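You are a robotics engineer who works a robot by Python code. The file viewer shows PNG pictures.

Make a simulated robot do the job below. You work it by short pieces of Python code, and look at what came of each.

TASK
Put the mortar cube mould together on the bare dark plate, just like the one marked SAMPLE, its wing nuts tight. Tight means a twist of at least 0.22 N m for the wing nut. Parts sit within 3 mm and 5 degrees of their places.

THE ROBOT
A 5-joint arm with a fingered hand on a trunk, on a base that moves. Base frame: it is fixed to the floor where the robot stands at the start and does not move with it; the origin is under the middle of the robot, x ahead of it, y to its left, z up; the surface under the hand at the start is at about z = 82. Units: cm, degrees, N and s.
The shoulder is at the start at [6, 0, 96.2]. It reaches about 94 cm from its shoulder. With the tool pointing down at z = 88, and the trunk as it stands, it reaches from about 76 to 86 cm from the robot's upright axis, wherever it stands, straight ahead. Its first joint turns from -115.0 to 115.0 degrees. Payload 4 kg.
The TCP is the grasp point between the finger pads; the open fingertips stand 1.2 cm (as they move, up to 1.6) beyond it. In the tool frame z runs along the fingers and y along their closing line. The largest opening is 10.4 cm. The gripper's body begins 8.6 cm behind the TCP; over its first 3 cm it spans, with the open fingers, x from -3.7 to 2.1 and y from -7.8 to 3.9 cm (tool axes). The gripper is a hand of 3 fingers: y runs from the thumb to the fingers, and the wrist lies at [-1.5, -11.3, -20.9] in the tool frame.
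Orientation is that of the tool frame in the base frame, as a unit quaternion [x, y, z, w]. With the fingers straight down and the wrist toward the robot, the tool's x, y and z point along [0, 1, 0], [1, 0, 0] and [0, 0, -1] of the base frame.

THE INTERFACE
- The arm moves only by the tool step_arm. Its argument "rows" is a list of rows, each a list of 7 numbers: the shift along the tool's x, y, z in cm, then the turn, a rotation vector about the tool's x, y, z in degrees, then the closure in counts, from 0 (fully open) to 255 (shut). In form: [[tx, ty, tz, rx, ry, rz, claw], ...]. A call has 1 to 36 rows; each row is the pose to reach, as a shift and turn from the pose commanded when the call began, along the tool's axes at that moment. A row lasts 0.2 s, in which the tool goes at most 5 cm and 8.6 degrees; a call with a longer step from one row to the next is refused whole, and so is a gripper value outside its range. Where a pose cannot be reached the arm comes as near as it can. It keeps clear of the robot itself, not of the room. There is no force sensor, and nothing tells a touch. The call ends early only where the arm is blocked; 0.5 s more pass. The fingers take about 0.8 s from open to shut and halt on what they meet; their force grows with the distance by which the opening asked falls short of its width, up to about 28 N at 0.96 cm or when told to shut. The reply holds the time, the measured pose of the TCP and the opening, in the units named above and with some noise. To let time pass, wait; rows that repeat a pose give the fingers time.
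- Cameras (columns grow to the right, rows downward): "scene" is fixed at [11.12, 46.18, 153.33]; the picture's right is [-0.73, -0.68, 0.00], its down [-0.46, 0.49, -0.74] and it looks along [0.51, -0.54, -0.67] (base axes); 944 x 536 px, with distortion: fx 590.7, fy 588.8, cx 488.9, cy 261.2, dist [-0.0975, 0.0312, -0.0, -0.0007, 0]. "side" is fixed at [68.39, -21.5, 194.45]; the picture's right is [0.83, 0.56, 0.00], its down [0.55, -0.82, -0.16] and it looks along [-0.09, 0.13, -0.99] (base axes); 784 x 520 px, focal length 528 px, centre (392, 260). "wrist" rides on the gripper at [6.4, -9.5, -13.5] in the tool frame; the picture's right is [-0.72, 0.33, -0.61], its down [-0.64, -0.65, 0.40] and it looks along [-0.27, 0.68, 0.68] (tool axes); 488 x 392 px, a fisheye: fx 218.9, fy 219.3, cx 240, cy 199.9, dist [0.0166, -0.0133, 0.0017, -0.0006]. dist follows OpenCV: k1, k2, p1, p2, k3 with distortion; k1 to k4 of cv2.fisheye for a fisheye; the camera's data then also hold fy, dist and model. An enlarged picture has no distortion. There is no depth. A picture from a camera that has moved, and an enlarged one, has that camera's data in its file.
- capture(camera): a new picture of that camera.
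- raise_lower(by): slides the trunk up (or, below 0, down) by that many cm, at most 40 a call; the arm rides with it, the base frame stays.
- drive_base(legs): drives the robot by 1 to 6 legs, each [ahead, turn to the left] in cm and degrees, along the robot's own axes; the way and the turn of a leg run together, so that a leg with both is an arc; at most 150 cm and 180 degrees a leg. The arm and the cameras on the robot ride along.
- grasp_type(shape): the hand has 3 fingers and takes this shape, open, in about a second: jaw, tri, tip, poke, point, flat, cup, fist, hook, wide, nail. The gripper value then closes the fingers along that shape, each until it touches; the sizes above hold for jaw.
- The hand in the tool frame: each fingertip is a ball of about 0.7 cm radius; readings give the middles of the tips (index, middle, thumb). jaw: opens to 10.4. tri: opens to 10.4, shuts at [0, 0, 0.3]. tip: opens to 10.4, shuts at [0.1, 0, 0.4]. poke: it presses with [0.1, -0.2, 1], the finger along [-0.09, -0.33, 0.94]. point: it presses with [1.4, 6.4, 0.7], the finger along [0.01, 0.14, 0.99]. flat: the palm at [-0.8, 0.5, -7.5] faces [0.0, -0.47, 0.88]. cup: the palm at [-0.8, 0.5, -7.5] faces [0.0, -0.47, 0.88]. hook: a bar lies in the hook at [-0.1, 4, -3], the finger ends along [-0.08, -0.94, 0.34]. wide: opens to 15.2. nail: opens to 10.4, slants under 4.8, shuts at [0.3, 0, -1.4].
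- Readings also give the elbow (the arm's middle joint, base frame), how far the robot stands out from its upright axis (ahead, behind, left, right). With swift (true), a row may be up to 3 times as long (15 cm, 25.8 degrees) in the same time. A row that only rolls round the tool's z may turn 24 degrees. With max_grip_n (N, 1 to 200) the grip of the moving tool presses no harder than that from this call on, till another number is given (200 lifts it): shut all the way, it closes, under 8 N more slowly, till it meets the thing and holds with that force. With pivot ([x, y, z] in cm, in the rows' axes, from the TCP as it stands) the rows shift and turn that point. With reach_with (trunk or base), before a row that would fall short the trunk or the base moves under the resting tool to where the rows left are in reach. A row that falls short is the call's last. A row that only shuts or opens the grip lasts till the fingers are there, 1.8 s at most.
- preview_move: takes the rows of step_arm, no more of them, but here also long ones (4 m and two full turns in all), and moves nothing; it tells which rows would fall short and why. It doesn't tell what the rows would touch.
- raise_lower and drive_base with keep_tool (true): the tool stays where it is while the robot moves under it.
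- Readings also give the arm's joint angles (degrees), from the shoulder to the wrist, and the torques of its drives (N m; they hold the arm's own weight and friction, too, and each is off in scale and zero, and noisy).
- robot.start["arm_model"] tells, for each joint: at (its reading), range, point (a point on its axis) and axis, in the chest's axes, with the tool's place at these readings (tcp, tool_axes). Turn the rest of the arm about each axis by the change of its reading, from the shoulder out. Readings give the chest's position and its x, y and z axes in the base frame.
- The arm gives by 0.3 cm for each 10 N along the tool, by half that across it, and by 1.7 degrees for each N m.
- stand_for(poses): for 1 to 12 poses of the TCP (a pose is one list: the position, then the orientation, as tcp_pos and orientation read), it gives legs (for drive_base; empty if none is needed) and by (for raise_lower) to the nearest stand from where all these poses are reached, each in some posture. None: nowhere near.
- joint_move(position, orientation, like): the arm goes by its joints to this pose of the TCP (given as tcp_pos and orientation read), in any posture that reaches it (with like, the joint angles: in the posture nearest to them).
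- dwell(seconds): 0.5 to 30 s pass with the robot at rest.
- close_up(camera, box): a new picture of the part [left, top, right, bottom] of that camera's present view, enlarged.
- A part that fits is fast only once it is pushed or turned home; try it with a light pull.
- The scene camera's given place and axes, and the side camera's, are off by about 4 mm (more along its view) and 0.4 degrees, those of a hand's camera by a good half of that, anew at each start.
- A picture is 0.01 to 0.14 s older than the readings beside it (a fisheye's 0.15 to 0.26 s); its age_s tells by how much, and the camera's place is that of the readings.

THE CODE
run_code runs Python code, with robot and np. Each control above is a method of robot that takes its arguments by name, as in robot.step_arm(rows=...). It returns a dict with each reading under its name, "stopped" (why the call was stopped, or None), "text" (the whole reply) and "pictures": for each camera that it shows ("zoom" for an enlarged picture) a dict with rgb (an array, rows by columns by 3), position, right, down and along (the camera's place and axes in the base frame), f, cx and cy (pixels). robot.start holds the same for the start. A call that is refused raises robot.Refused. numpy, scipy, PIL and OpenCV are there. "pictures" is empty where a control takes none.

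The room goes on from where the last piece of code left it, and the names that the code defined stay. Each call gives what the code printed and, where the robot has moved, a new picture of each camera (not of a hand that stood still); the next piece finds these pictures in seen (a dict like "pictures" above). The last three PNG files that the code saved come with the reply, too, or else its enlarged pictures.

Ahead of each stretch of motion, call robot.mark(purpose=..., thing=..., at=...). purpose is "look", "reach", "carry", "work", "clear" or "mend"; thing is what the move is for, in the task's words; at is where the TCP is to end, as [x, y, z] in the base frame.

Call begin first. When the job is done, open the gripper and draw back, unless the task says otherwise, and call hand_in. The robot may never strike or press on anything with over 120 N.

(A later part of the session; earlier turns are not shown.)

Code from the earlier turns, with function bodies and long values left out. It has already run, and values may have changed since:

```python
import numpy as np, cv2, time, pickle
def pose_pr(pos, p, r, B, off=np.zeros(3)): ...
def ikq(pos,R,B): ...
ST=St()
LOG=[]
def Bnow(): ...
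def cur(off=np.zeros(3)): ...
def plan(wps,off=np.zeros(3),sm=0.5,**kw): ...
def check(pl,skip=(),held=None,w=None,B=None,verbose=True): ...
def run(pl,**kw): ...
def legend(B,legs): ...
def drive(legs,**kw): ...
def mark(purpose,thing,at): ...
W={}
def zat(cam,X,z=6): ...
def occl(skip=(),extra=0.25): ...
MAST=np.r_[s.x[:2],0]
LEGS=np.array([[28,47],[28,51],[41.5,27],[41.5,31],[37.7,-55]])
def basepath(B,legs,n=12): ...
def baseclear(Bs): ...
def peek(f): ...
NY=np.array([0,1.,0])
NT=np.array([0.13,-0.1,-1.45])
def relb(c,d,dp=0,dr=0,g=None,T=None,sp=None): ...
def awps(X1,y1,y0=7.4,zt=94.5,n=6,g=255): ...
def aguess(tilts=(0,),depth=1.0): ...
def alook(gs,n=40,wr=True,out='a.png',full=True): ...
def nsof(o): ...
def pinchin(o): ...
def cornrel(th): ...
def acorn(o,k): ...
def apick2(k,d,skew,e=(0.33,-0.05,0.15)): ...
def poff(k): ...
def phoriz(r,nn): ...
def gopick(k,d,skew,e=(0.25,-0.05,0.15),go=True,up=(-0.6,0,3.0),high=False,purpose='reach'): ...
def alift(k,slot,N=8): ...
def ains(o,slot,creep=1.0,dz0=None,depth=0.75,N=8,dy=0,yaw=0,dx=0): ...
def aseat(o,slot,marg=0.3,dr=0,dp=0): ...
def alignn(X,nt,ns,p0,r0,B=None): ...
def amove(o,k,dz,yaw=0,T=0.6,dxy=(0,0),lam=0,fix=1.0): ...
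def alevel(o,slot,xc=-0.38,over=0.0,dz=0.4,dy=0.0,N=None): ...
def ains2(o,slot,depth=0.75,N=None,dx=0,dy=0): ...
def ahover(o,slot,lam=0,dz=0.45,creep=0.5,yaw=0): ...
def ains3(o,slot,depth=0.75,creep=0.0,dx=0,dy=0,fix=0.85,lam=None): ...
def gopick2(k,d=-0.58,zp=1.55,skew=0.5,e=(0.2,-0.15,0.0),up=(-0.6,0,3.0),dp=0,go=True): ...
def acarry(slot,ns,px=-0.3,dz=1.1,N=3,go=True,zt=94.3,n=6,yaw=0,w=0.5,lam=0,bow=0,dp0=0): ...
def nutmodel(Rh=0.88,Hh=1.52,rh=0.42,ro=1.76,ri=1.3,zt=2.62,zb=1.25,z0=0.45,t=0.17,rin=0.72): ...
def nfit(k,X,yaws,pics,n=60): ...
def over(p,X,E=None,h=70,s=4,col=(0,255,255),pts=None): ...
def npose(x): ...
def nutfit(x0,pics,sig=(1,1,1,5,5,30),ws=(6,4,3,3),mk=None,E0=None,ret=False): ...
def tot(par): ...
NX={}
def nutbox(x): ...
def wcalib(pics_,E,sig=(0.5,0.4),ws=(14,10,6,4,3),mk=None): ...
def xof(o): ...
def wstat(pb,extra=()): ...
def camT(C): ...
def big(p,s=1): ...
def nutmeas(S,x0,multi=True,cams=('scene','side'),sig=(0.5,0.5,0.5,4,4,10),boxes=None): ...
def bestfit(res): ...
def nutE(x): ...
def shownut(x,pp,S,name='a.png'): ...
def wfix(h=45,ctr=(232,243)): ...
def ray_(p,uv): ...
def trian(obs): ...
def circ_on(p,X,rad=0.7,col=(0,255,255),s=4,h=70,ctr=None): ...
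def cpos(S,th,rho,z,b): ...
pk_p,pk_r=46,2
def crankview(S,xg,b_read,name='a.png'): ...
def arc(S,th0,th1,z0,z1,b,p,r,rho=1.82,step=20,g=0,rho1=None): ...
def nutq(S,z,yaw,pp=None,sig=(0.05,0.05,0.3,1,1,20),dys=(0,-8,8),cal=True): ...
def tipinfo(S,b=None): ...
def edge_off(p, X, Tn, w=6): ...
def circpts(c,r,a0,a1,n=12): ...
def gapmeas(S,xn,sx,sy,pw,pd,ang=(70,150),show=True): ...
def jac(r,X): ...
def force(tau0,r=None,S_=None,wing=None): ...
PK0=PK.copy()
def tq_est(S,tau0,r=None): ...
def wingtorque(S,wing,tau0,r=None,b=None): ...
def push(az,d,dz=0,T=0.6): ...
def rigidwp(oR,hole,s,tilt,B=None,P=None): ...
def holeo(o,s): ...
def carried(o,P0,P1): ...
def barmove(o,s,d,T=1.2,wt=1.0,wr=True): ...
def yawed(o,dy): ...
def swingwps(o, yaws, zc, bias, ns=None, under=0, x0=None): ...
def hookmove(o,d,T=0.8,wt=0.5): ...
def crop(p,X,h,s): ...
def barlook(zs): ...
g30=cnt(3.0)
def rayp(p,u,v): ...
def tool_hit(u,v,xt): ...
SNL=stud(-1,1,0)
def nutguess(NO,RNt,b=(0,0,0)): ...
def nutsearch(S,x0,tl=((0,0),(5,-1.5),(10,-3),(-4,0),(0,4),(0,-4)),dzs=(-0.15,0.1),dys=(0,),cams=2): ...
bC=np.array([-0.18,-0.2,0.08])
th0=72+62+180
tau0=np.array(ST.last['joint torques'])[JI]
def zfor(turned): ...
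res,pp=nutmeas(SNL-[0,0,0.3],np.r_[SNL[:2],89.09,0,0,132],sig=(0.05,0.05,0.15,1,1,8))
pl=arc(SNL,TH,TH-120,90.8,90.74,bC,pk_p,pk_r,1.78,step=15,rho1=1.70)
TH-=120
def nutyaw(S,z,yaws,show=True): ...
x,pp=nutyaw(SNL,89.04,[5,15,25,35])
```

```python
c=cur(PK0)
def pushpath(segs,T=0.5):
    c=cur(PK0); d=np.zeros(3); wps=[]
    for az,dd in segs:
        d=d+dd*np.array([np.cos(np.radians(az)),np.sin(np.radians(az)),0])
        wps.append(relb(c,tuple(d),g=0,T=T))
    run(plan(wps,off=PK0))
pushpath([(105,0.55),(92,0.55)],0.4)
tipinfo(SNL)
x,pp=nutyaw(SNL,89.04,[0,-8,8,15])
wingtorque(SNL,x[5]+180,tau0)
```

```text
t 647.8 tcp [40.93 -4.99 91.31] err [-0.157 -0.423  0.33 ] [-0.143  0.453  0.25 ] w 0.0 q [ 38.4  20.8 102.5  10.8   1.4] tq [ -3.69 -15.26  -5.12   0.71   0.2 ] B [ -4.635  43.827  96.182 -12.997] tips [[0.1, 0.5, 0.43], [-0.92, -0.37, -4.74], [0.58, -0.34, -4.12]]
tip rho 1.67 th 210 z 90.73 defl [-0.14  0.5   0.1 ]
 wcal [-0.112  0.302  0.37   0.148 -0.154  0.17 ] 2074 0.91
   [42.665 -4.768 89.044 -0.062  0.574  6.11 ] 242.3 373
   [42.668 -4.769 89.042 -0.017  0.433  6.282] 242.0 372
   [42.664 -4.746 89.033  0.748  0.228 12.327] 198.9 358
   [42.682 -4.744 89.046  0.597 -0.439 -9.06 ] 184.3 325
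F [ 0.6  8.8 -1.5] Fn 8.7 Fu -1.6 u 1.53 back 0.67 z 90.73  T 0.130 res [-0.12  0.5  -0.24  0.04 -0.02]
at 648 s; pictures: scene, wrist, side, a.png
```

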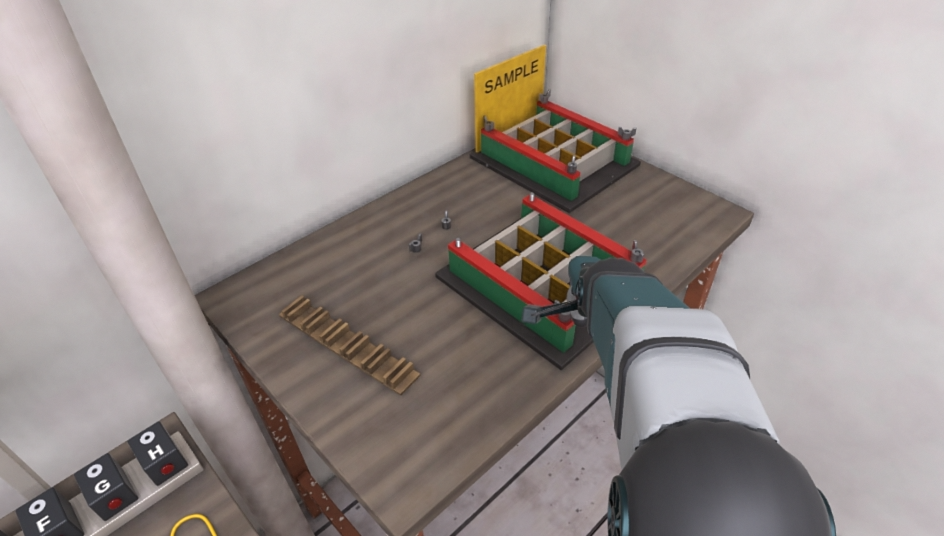

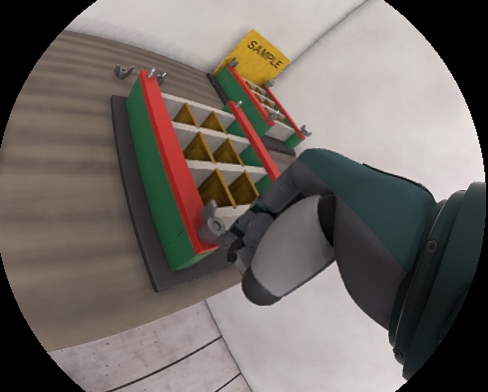

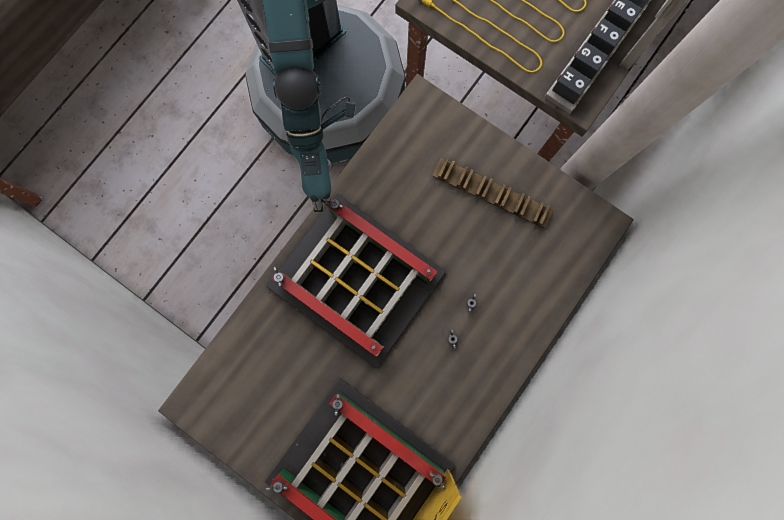

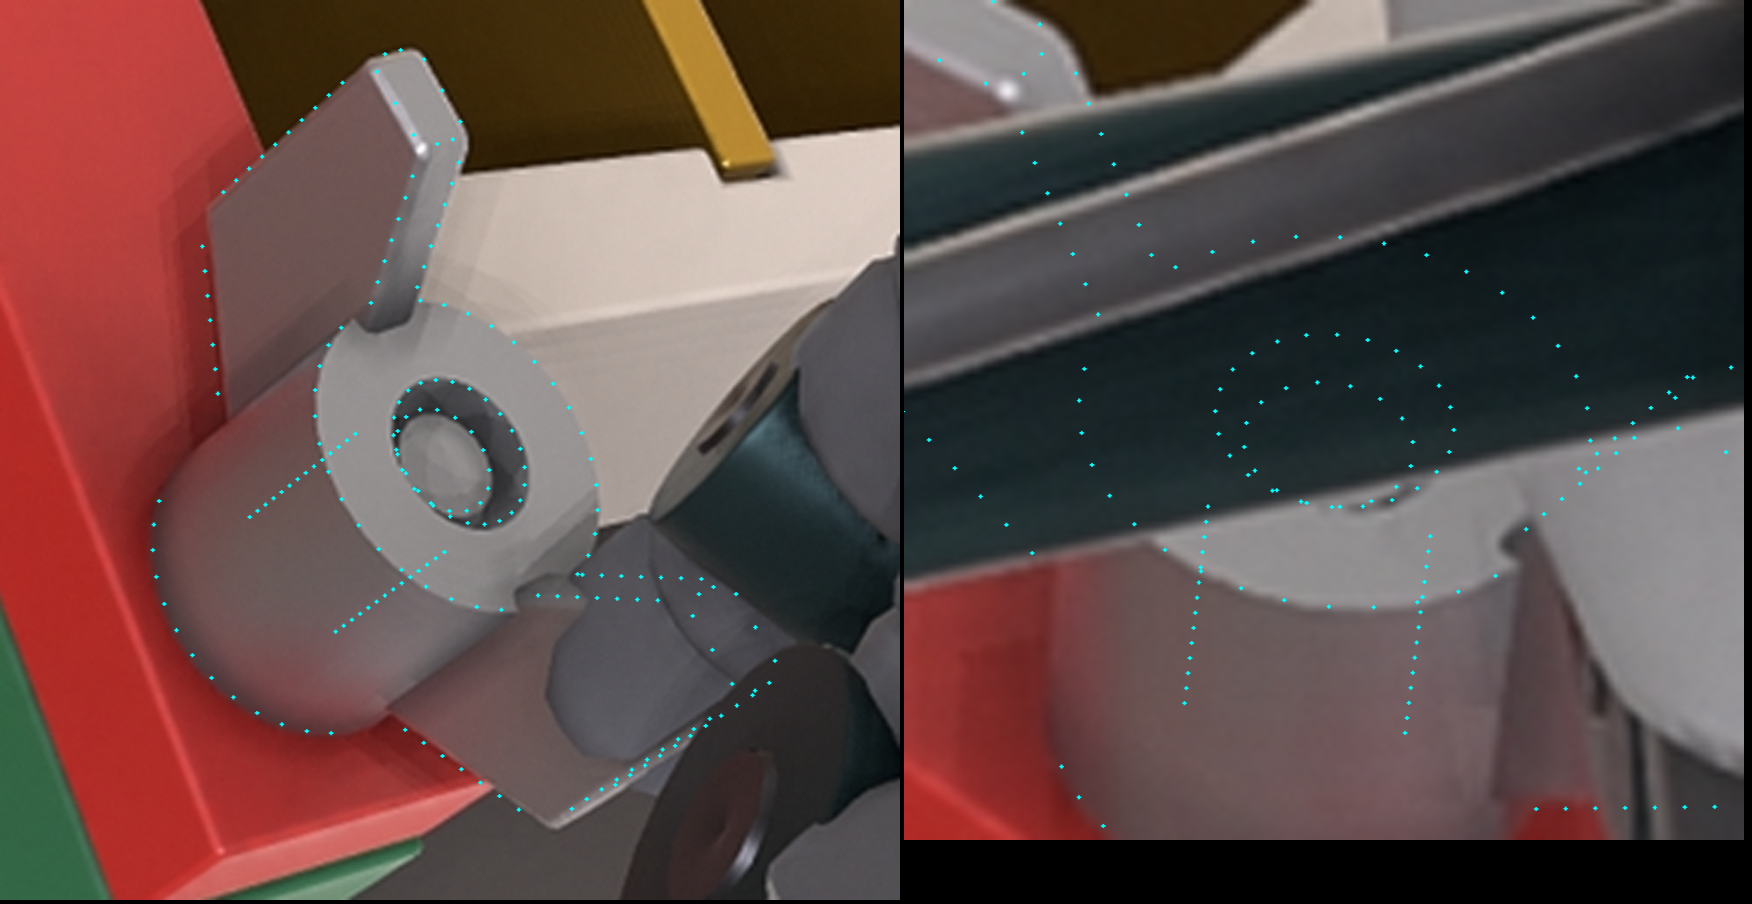

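```python
pushpath([(90,0.65),(78,0.65)],0.4)
tipinfo(SNL)
x,pp=nutyaw(SNL,89.035,[-25,-18,-10,-32])
wingtorque(SNL,x[5]+180,tau0)
```

```text
t 649.8 tcp [40.79 -4.03 91.34] err [-0.434 -0.745  0.36 ] [-0.159  0.103 -0.335] w 0.0 q [ 38.   19.6 104.2  10.    1.5] tq [-11.4  -13.43  -1.94   1.99   0.47] B [ -4.635  43.826  96.182 -12.997] tips [[0.12, 0.52, 0.48], [-0.92, -0.37, -4.74], [0.58, -0.34, -4.12]]
tip rho 1.56 th 176 z 90.72 defl [-0.12  0.52  0.15]
 wcal [-0.113  0.114  0.432 -0.181 -0.339 -0.027] 1998 0.89
   [ 42.673  -4.792  89.018  -0.746   0.34  -19.537] 234.3 372
   [ 42.674  -4.79   89.018  -0.691   0.329 -19.562] 231.9 372
   [42.675 -4.761 89.016  0.04   0.197 -9.215] 172.7 327
   [ 42.669  -4.76   89.023   0.003   0.494 -36.044] 166.2 315
F [ 7.1 19.7 -4.6] Fn 20.9 Fu -0.0 u 1.50 back 0.40 z 90.72  T 0.315 res [-0.48  0.18 -0.12  0.   -0.08]
at 650 s; pictures: scene, wrist, side, a.png
```

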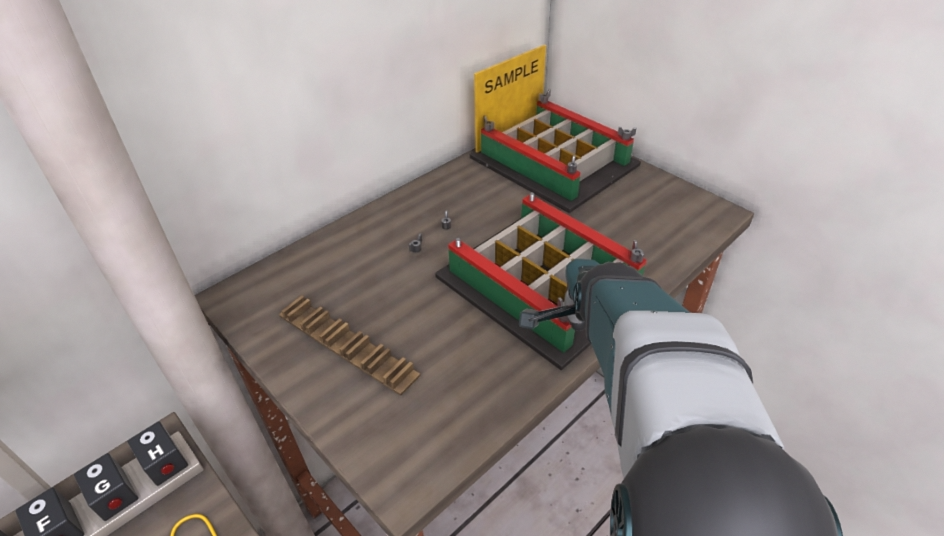

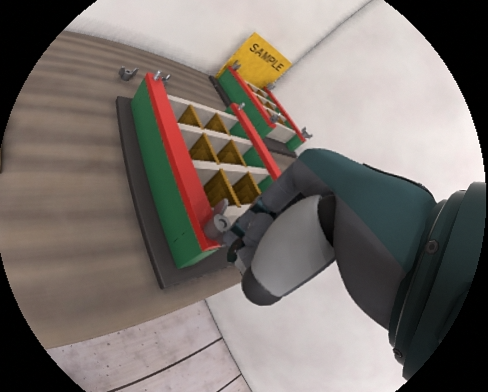

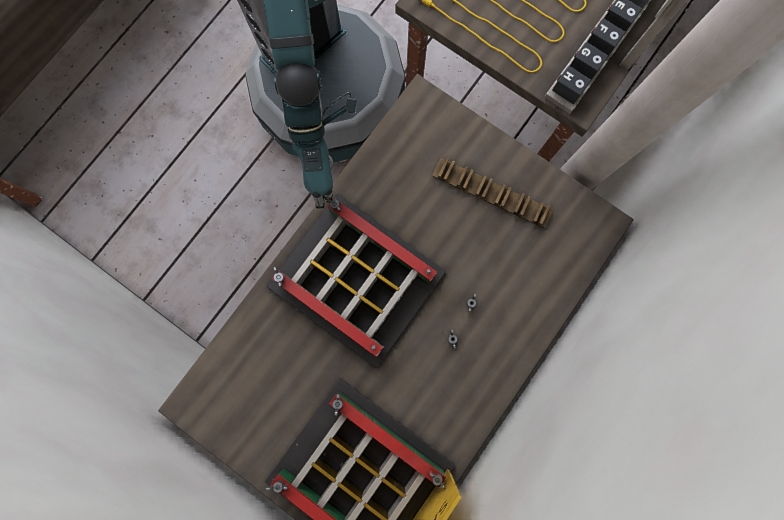

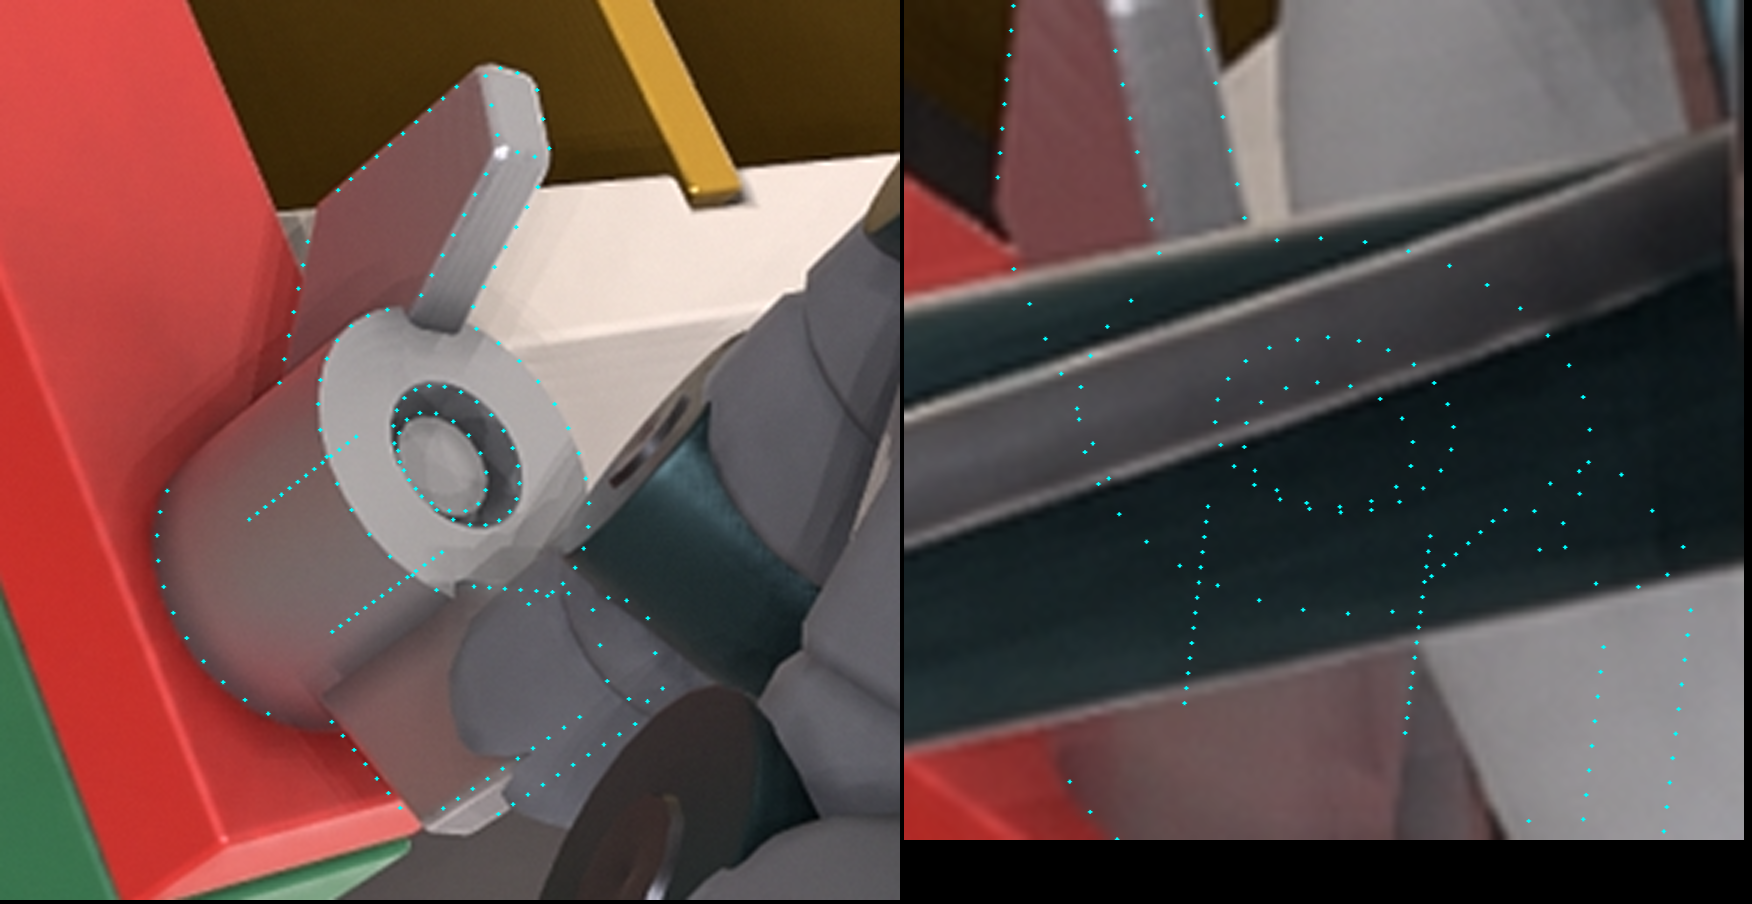

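```python
pushpath([(70,0.42)],0.4)
tipinfo(SNL)
x,pp=nutyaw(SNL,89.025,[-25,-30,-20,-35])
wingtorque(SNL,x[5]+180,tau0)
```

```text
t 651.4 tcp [40.79 -3.76 91.31] err [-0.578 -0.869  0.33 ] [-0.051  0.14  -0.674] w 0.0 q [ 37.8  19.3 104.7  10.    1.6] tq [-14.28 -14.4   -3.05   1.89   0.66] B [ -4.635  43.825  96.182 -12.998] tips [[0.15, 0.83, 0.5], [-0.92, -0.37, -4.74], [0.58, -0.34, -4.12]]
tip rho 1.35 th 173 z 90.72 defl [-0.09  0.83  0.17]
 wcal [-0.103  0.248  0.404  0.032 -0.224  0.141] 1919 0.89
   [ 42.643  -4.765  89.022  -0.038   1.585 -25.879] 195.2 340
   [ 42.636  -4.762  89.026   0.043   1.881 -26.032] 194.0 338
   [ 42.635  -4.763  89.026   0.002   1.901 -26.055] 193.9 338
   [ 42.676  -4.765  89.014  -0.109  -0.06  -39.417] 161.8 299
F [10.3 24.  -1.8] Fn 26.1 Fu 1.2 u 1.28 back 0.43 z 90.72  T 0.335 res [-0.1   0.83 -0.4   0.08 -0.02]
at 652 s; pictures: scene, wrist, side, a.png
```

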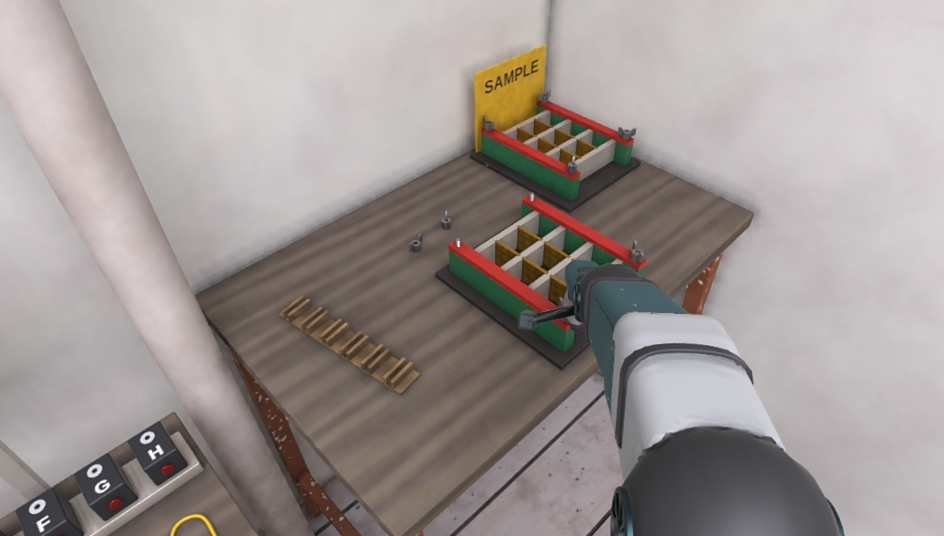

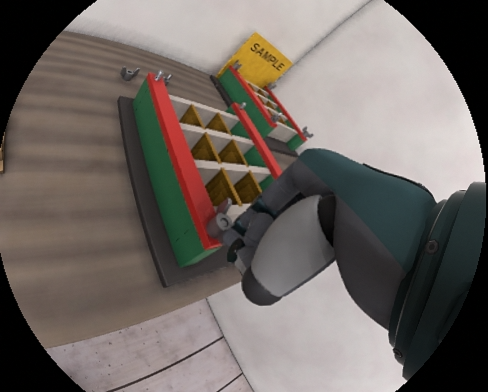

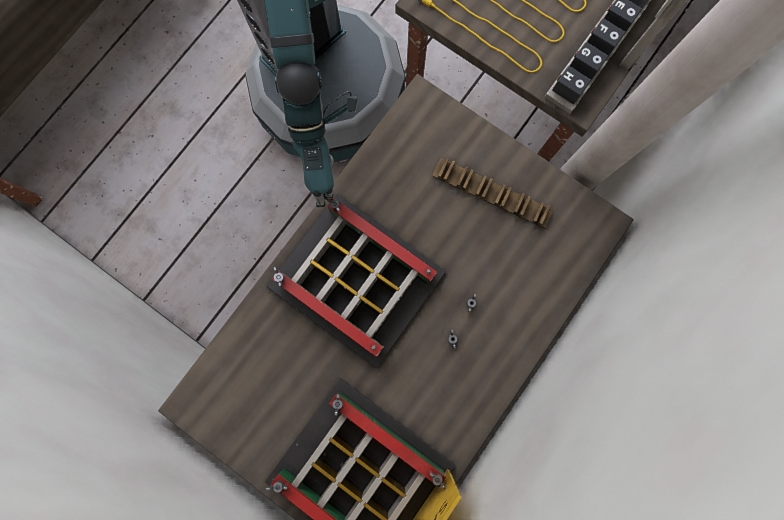

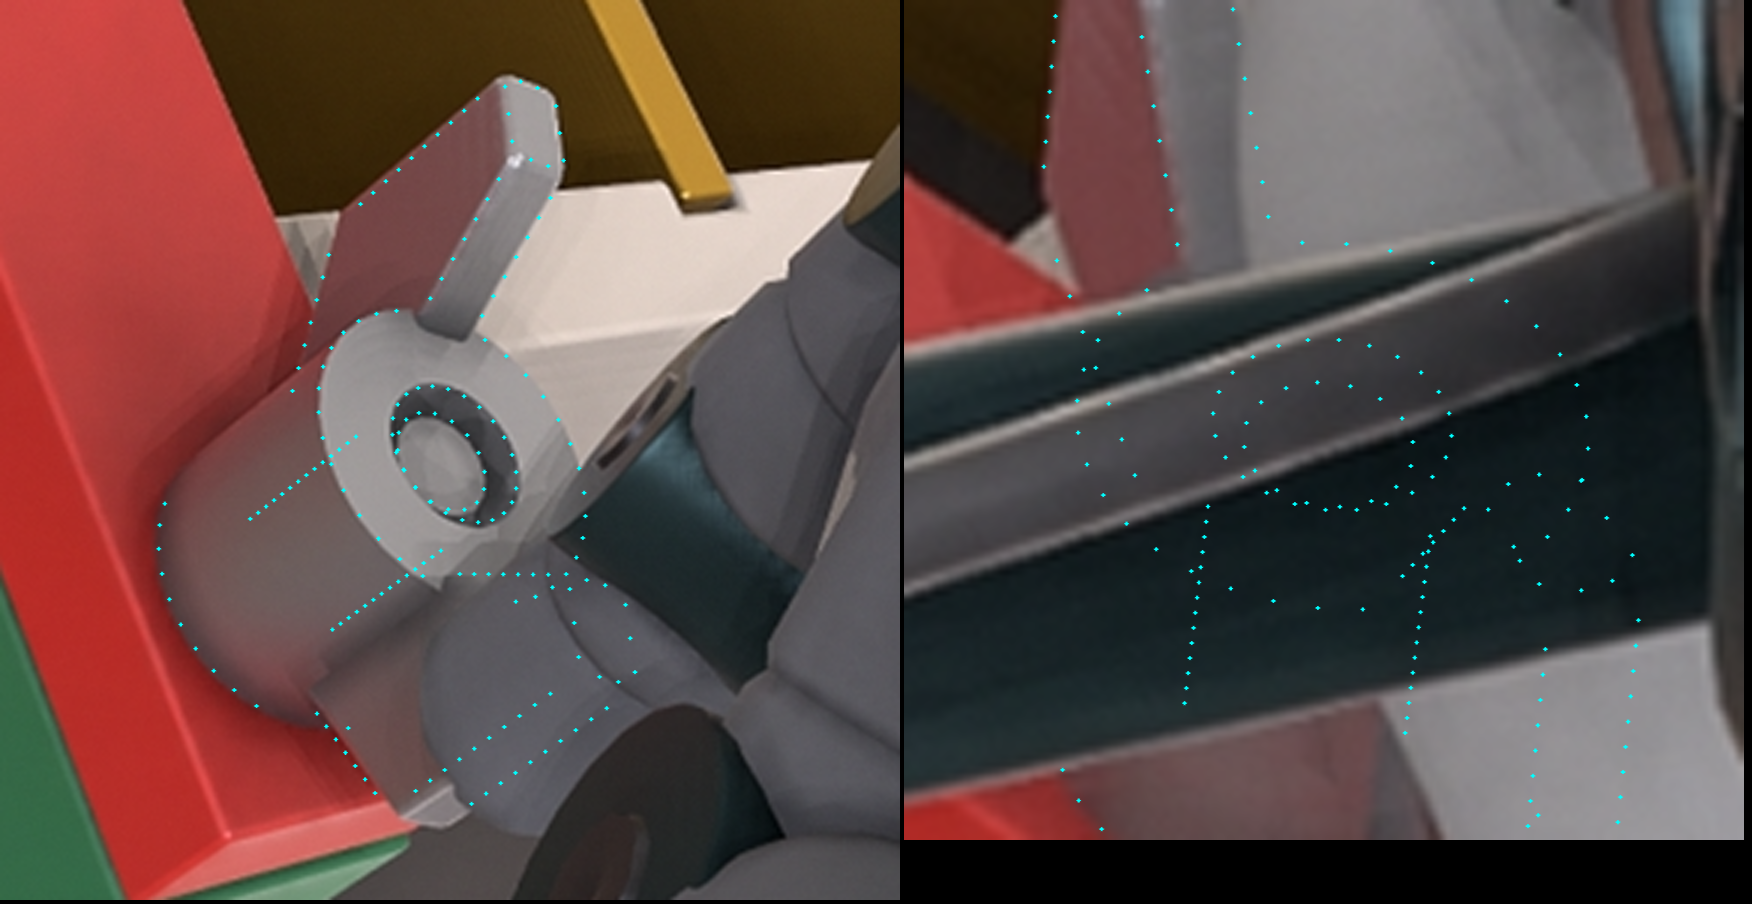

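```python
xNL=x.copy()
prevB=None
for i,l in enumerate(LOG):
    b=l['robot x, y, heading']
    if prevB is not None and np.abs(np.array(b)-prevB).max()>0.6:
        print(i,l['time_s'],prevB,'->',b,'q',l['joint angles'],'tcp',l['tcp_pos'],l['stands out'])
    prevB=np.array(b)
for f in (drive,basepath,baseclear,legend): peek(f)
print(LEGS, MAST)
print({k:(np.round(W[k][0],1),np.round(W[k][2],1)) for k in ('table','wallR','wallF','pole','sign','rack')})
```

```text
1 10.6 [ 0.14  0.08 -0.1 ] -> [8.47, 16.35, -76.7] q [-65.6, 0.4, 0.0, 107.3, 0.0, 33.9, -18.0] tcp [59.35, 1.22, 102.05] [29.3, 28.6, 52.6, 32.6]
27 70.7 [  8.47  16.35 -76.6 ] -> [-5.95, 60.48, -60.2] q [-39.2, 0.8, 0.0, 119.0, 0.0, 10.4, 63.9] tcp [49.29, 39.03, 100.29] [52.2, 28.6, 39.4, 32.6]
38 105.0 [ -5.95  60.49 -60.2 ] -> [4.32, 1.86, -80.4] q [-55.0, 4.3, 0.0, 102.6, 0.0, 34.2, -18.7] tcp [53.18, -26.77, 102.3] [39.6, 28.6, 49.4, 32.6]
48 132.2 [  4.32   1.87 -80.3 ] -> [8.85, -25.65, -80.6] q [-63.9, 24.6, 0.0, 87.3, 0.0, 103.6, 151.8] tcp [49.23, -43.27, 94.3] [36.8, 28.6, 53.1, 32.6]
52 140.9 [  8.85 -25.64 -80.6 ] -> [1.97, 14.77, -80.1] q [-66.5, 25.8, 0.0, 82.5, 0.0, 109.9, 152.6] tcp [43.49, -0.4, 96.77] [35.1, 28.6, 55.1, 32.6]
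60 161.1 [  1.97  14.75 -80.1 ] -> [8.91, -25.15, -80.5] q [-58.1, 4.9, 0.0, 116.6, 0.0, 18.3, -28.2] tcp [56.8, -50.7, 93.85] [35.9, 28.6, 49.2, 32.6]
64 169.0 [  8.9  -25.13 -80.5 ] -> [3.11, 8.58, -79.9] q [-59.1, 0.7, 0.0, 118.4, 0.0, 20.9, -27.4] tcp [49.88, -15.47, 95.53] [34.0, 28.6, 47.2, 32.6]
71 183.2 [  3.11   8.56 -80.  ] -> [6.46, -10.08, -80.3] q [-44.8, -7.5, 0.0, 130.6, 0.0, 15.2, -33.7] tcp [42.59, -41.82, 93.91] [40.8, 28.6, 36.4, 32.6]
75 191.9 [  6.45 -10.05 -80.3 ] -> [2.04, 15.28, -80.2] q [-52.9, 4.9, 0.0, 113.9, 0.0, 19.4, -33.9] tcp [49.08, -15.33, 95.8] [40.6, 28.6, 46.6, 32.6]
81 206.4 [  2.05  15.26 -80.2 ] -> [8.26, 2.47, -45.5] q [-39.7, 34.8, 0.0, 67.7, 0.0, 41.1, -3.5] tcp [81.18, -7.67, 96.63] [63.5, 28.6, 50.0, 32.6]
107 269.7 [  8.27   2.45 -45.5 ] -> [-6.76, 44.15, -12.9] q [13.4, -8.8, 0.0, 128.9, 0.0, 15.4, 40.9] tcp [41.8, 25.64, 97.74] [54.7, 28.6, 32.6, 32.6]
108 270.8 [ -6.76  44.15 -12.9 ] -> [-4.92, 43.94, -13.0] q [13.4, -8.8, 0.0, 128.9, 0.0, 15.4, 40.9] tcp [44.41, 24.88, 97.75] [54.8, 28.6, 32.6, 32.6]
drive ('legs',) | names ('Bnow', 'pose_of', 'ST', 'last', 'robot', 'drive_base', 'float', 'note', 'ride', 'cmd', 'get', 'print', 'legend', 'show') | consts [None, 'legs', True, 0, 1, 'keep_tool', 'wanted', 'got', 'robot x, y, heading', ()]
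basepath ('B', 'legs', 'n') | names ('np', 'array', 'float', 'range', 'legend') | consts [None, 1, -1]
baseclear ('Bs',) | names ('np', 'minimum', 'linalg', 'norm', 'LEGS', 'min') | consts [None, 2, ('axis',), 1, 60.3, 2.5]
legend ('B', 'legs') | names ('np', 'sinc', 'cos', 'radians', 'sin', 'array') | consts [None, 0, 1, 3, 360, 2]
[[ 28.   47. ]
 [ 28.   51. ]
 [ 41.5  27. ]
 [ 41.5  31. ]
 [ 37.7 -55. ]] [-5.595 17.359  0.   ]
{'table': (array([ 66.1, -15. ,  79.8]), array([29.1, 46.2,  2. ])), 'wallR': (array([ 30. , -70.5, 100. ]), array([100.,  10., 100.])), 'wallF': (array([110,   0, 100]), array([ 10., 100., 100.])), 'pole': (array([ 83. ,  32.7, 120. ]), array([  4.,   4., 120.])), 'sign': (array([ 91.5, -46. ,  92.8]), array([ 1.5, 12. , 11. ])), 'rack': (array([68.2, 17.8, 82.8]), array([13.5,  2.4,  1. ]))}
at 652 s; pictures: none, as the robot has not moved
```

```python
from scipy.optimize import least_squares
B=Bnow(); print(B)
Bt=np.array([7.3,-12.5,-48.0])
def endp(legs):
    b=np.array(B,float)
    for l in legs: b=legend(b,[l])
    return b
print(endp([[-7,-45]]))
def res(v):
    legs=[[-6,-40],[v[0],v[1]],[v[2],v[3]]]
    e=endp(legs); return [e[0]-Bt[0],e[1]-Bt[1],e[3]-Bt[2],0.05*(v[0]-6)]
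s=least_squares(res,[8,-45,52,50]); legs=[[-6,-40],list(s.x[:2].round(1)),list(s.x[2:].round(1))]; print(legs,endp(legs))
Bs=np.array(basepath(B,legs,12)); print(Bs.shape)
for b in Bs[::2]:
    d=np.linalg.norm(LEGS-b[:2],axis=1); i=d.argmin()
    print(b.round(1),d[i].round(1),'leg az rel',round((np.degrees(np.arctan2(*(LEGS[i]-b[:2])[::-1]))-b[3]+180)%360-180))
print(baseclear(Bs))
```

```text
[ -4.635  43.825  96.182 -12.998]
[-10.188  47.786  96.182 -57.998]
[[-6, -40], [np.float64(6.0), np.float64(-46.9)], [np.float64(58.0), np.float64(51.9)]] [  7.297 -12.497  96.182 -47.998]
(36, 4)
[ -5.1  44.   96.2 -16.3] 33.3 leg az rel 22
[ -6.1  44.3  96.2 -23. ] 34.2 leg az rel 28
[ -7.   44.7  96.2 -29.7] 35.0 leg az rel 33
[ -7.8  45.3  96.2 -36.3] 35.8 leg az rel 39
[ -8.6  45.9  96.2 -43. ] 36.6 leg az rel 45
[ -9.3  46.6  96.2 -49.7] 37.3 leg az rel 50
[ -9.3  46.6  96.2 -56.9] 37.3 leg az rel 57
[ -8.8  45.7  96.2 -64.7] 36.8 leg az rel 67
[ -8.4  44.8  96.2 -72.5] 36.5 leg az rel 76
[ -8.2  43.8  96.2 -80.4] 36.3 leg az rel 85
[ -8.1  42.8  96.2 -88.2] 36.3 leg az rel 95
[ -8.1  41.9  96.2 -96. ] 36.5 leg az rel 104
[ -8.8  36.6  96.2 -95.6] 38.3 leg az rel 111
[ -9.1  26.9  96.2 -86.9] 42.2 leg az rel 115
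[ -7.8  17.3  96.2 -78.3] 46.5 leg az rel 118
[ -5.1   8.1  96.2 -69.6] 50.3 leg az rel 92
[ -1.1  -0.7  96.2 -61. ] 50.8 leg az rel 94
[  4.2  -8.8  96.2 -52.3] 51.7 leg az rel 96
[33.258 33.718 34.167 34.604 35.029 35.439 35.835 36.215 36.579 36.926 37.255 37.565 37.28  37.028 36.812 36.633 36.492 36.391 36.33  36.31  36.331 36.392
 36.494 36.636 38.297 40.148 42.153 44.282 46.505 48.798 50.345 50.54  50.831 51.216 51.69  50.303]
at 652 s; pictures: none, as the robot has not moved
```

```python
c=cur(PK0); d=c[:3]+bC-SNL; print('cmd tip rho %.2f th %.0f'%(np.hypot(*d[:2]),np.degrees(np.arctan2(d[1],d[0]))))
a=cpos(SNL,180,1.85,90.76,bC); b=cpos(SNL,203,2.05,90.9,bC); e=cpos(SNL,205,2.2,93.5,bC)
mark('clear','wing nut on the near left stud',[48.2,40,100])
sh=np.array([B[0]+6*np.cos(np.radians(B[3])),B[1]+6*np.sin(np.radians(B[3]))])
hz=sh+47*np.array([np.cos(np.radians(-3)),np.sin(np.radians(-3))])
pl=plan([[*a,pk_p,pk_r,0,-0.5],[*b,pk_p,pk_r,0,-0.4],[*e,pk_p,pk_r,0,-0.4],[e[0]+1,e[1]+5,98.5,pk_p-2,pk_r-2,0,1],[hz[0],hz[1],100,40,-8,0,1]],off=PK0)
for (ps_,g) in pl[:10]:
    d=ps_[0]+ps_[1]@PK0+bC-SNL; print('rho %.2f th %.0f z %.2f'%(np.hypot(*d[:2]),np.degrees(np.arctan2(d[1],d[0]))%360,d[2]+SNL[2]))
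check(pl,skip=('sNL',))
```

```text
cmd tip rho 2.22 th 126
rho 2.13 th 129 z 90.74
rho 1.92 th 140 z 90.75
rho 1.77 th 160 z 90.76
rho 1.80 th 180 z 90.79
rho 1.92 th 193 z 90.88
rho 2.03 th 201 z 91.37
rho 2.09 th 203 z 92.35
rho 1.81 th 181 z 94.00
rho 2.24 th 131 z 96.08
rho 4.51 th 103 z 97.81
rows 23 joint margin 11.7 q_end [ -8.534  -5.7   117.275  28.43   -8.   ] hand [(2.14, 'R1', 0), (2.78, 'WA', 0), (3.1, 'G1', 0), (3.23, 'aNL', 3), (10.7, 'WC', 9)] held []
at 652 s; pictures: none, as the robot has not moved
```

```python
run(pl)
ps=[zat('scene',SNL),zat('side',SNL)]
r_=nutfit(np.r_[SNL[:2],89.02,0,0,-26],ps,sig=(0.05,0.05,0.1,1,1,8),ret=True); print(r_)
W['nNL']=(SNL+np.array([0,0,-0.15]),np.eye(3),np.array([1.9,1.9,1.3]))
```

```text
t 656.8 tcp [ 47.86  39.94 100.35] err [-0.278  0.134  0.   ] [-0.199  0.619  0.272] w 0.0 q [ -8.6  -5.9 117.2  29.3  -8.4] tq [ 0.05 -8.83 -7.92 -0.74  0.09] B [ -4.634  43.825  96.182 -12.998] tips [[0.3, -0.03, 0.28], [-0.92, -0.37, -4.74], [0.58, -0.34, -4.12]]
(array([ 42.681,  -4.785,  89.057,  -0.517,  -0.11 , -28.582]), np.float64(197.3881105334593), 262)
at 657 s; pictures: scene, wrist, side, 1880_zoom.png, 1881_zoom.png
```

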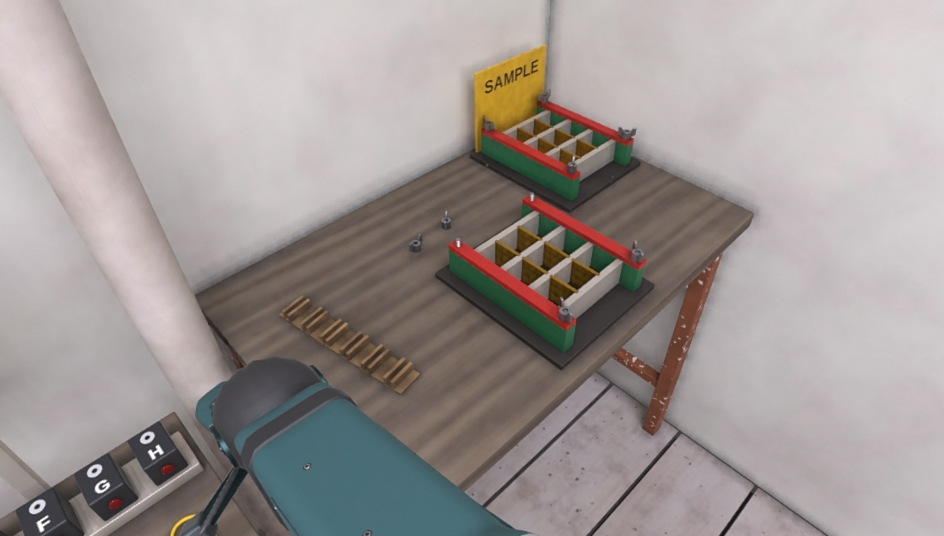

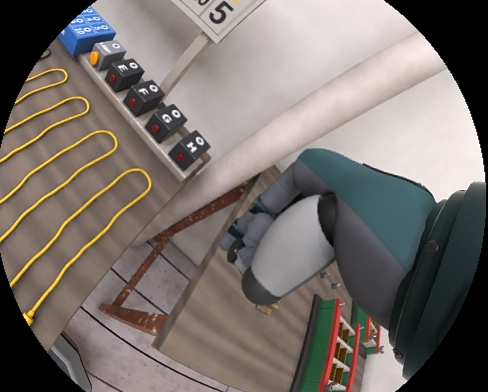

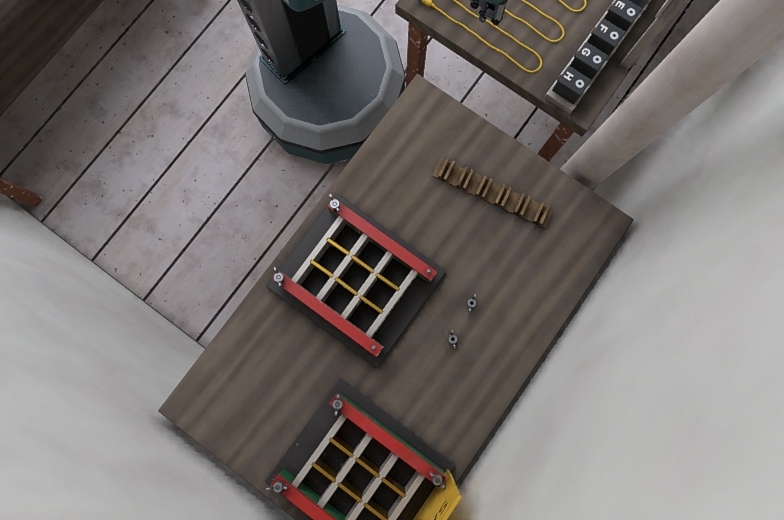

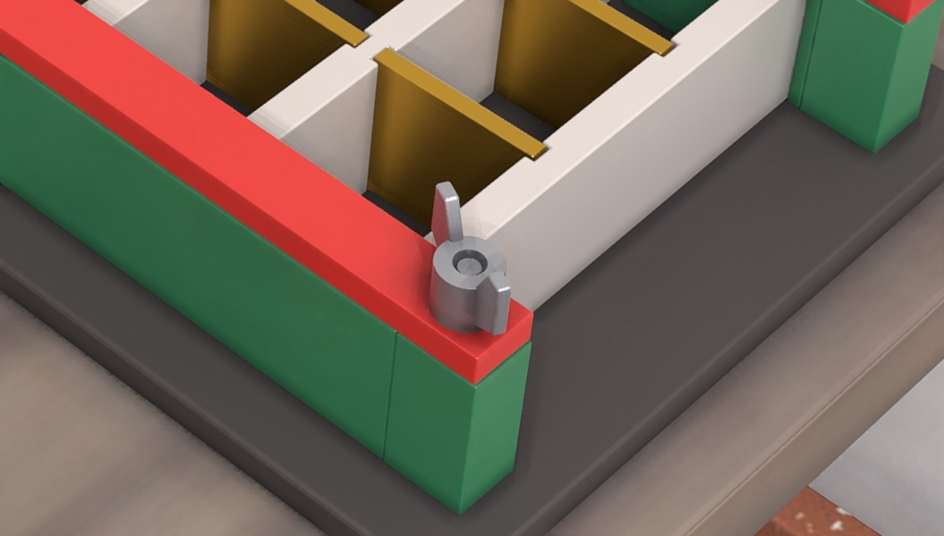

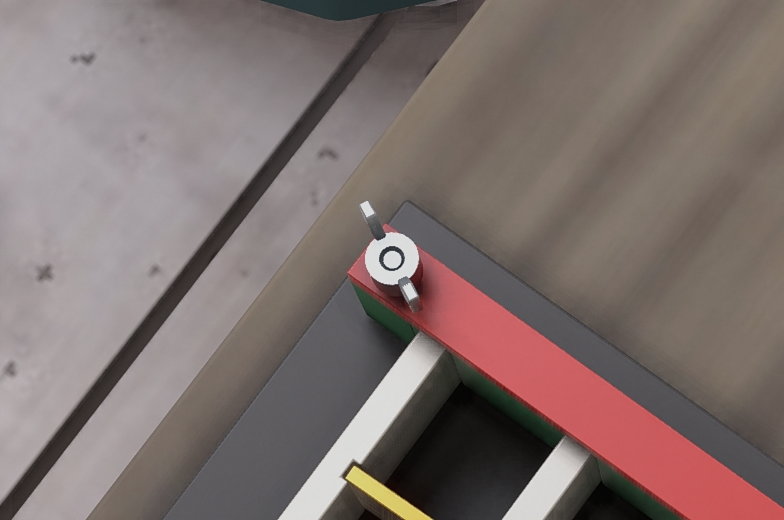

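```python
for k in ('n3','n4'):
    X=NX[k][:3]
    ps=[zat('scene',X+[0,0,1.2]),zat('side',X+[0,0,1.2])]
    r_=nutfit(np.r_[X[:2],81.8,0,0,NX[k][5]],ps,sig=(0.5,0.5,0.2,0.5,0.5,10),ret=True); print(k,r_); NX[k]=r_[0]
mark('reach','wing nut',[77.2,-5.4,82])
drive([[float(a),float(b)] for a,b in legs])
print(Bnow(), cur())
```

```text
n3 (array([ 77.182,  -5.354,  81.829,   0.101,  -0.55 , 103.473]), np.float64(226.91963714513673), 288)
n4 (array([ 77.891, -13.903,  81.844,  -0.095,   0.099, 131.577]), np.float64(202.3905083264081), 281)
wanted [  7.298 -12.497  96.182 -47.998] got [  6.64  -12.85   96.14  -48.685] [6.7, -12.81, -48.8]
t 664.5 tcp [ 47.1  -46.69 100.36] err [-0.147  0.271  0.   ] [0.263 0.502 0.372] w 0.0 q [ -8.7  -5.9 117.2  29.1  -8.4] tq [ 0.33 -8.39 -8.13 -0.76  0.09] B [  6.64  -12.85   96.14  -48.685] tips [[0.3, -0.03, 0.28], [-0.92, -0.37, -4.74], [0.58, -0.34, -4.12]]
[  6.64  -12.85   96.14  -48.685] [ 47.247 -46.961 100.36   40.     -7.986]
at 665 s; pictures: scene, wrist, side, 1884_zoom.png, 1885_zoom.png, 1886_zoom.png
```

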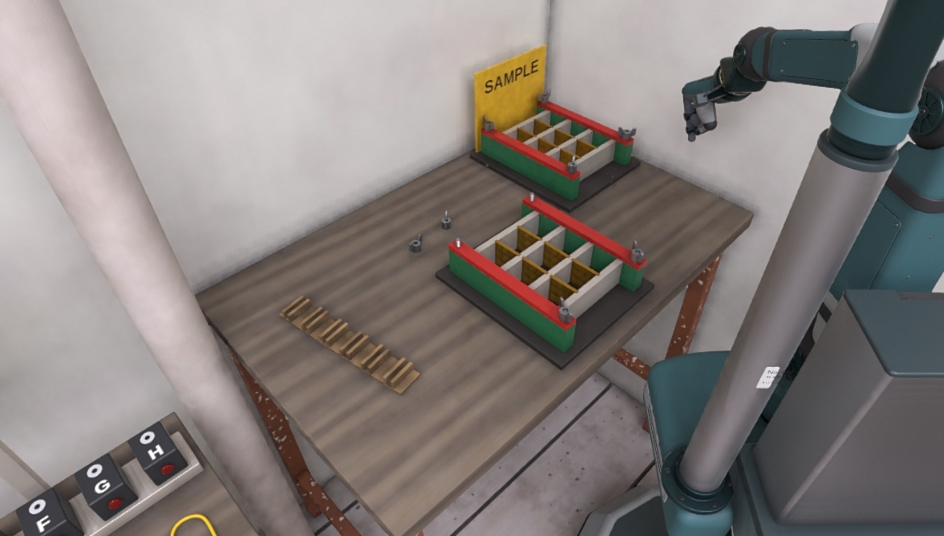

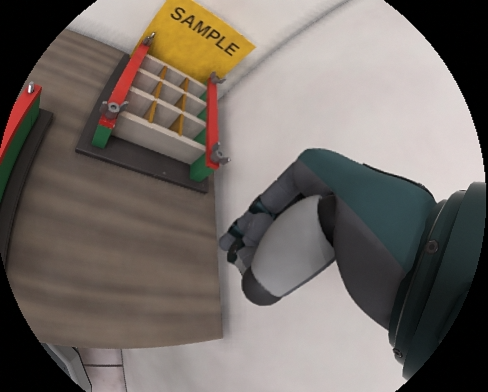

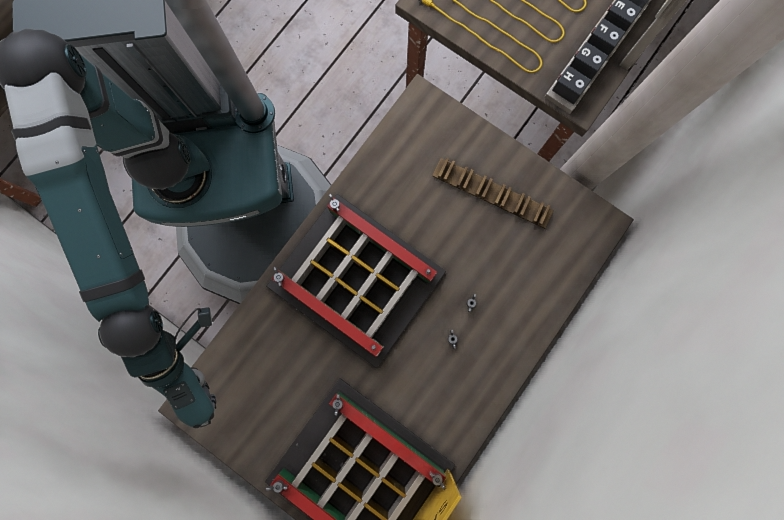

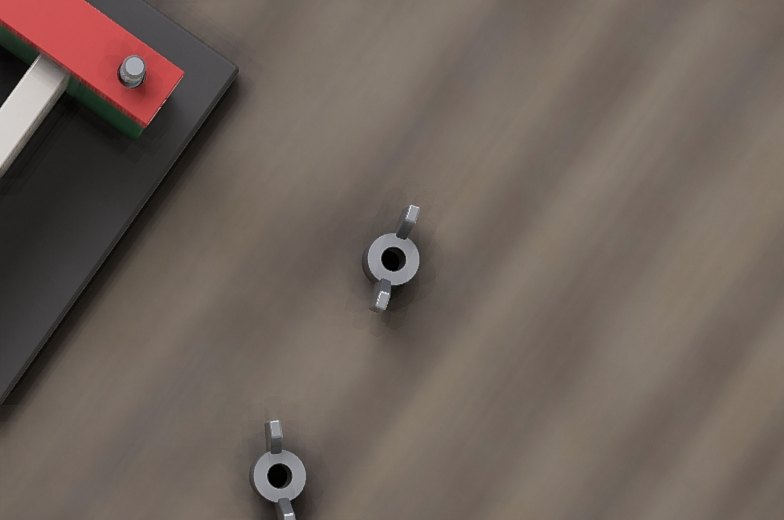

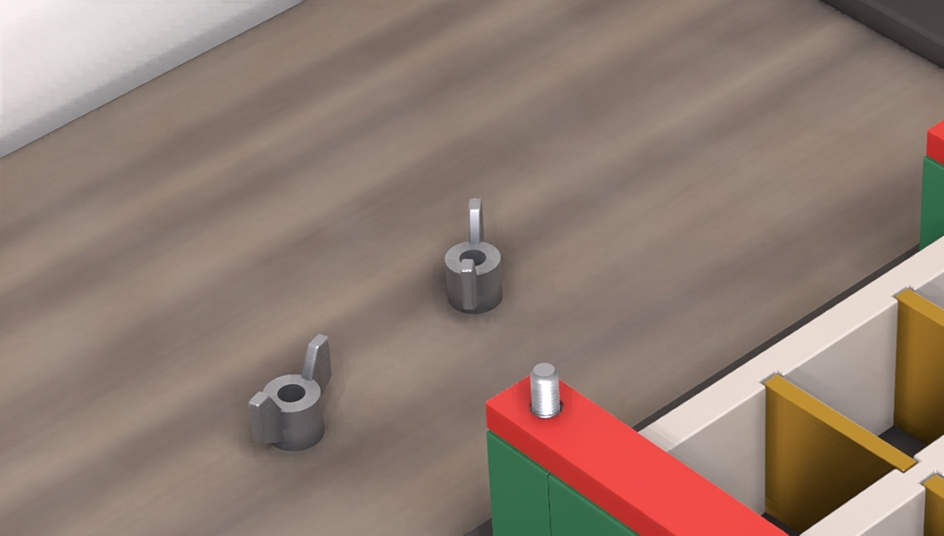

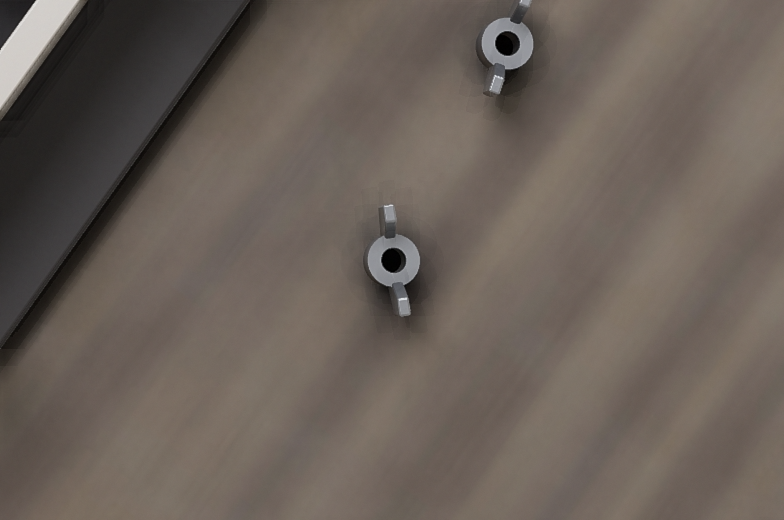

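```python
B=Bnow()
W['n3']=nutbox(NX['n3']); W['n4']=nutbox(NX['n4'])
hub=NX['n4'][:3].copy(); hub[2]=81.85
for r in (-12,-16,-20):
    p=phoriz(r,NY)
    ps_=pose_pr(np.array([hub[0],hub[1],83.05]),p,r,B,NT); R=ps_[1]
    print(r,round(p,1),'pinch az',np.degrees(np.arctan2(R[1,1],R[0,1])).round(1),np.round(ikq(ps_[0],ps_[1],B),1), 'cam',(ps_[0]+R@np.array([6.4,-9.5,-13.5])).round(1))
    ST.last['shape']='nail'
    check([(ps_,g30)],skip=('n4','table'))
    ST.last['shape']='poke'
```

```text
-12 37.6 pinch az 11.6 [-50.8  40.3  84.2  17.9 -12. ] cam [67.1 -8.2 94.2]
rows 1 joint margin 58.3 q_end [-50.752  40.332  84.198  17.865 -12.   ] hand [(3.01, 'sFL', 0), (4.03, 'plate', 0), (4.24, 'R1', 0), (5.27, 'G1', 0)] held []
-16 38.1 pinch az 15.0 [-50.9  40.2  84.5  17.2 -16. ] cam [66.7 -8.4 93.9]
rows 1 joint margin 58.2 q_end [-50.933  40.208  84.523  17.182 -16.   ] hand [(2.75, 'sFL', 0), (3.92, 'R1', 0), (4.05, 'plate', 0), (4.93, 'WB', 0)] held []
-20 38.7 pinch az 18.3 [-51.1  40.   85.   16.2 -20. ] cam [66.2 -8.6 93.5]
rows 1 joint margin 58.0 q_end [-51.118  40.022  85.032  16.226 -20.   ] hand [(2.52, 'sFL', 0), (3.6, 'R1', 0), (4.09, 'plate', 0), (4.45, 'WB', 0)] held []
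at 665 s; pictures: none, as the robot has not moved
```

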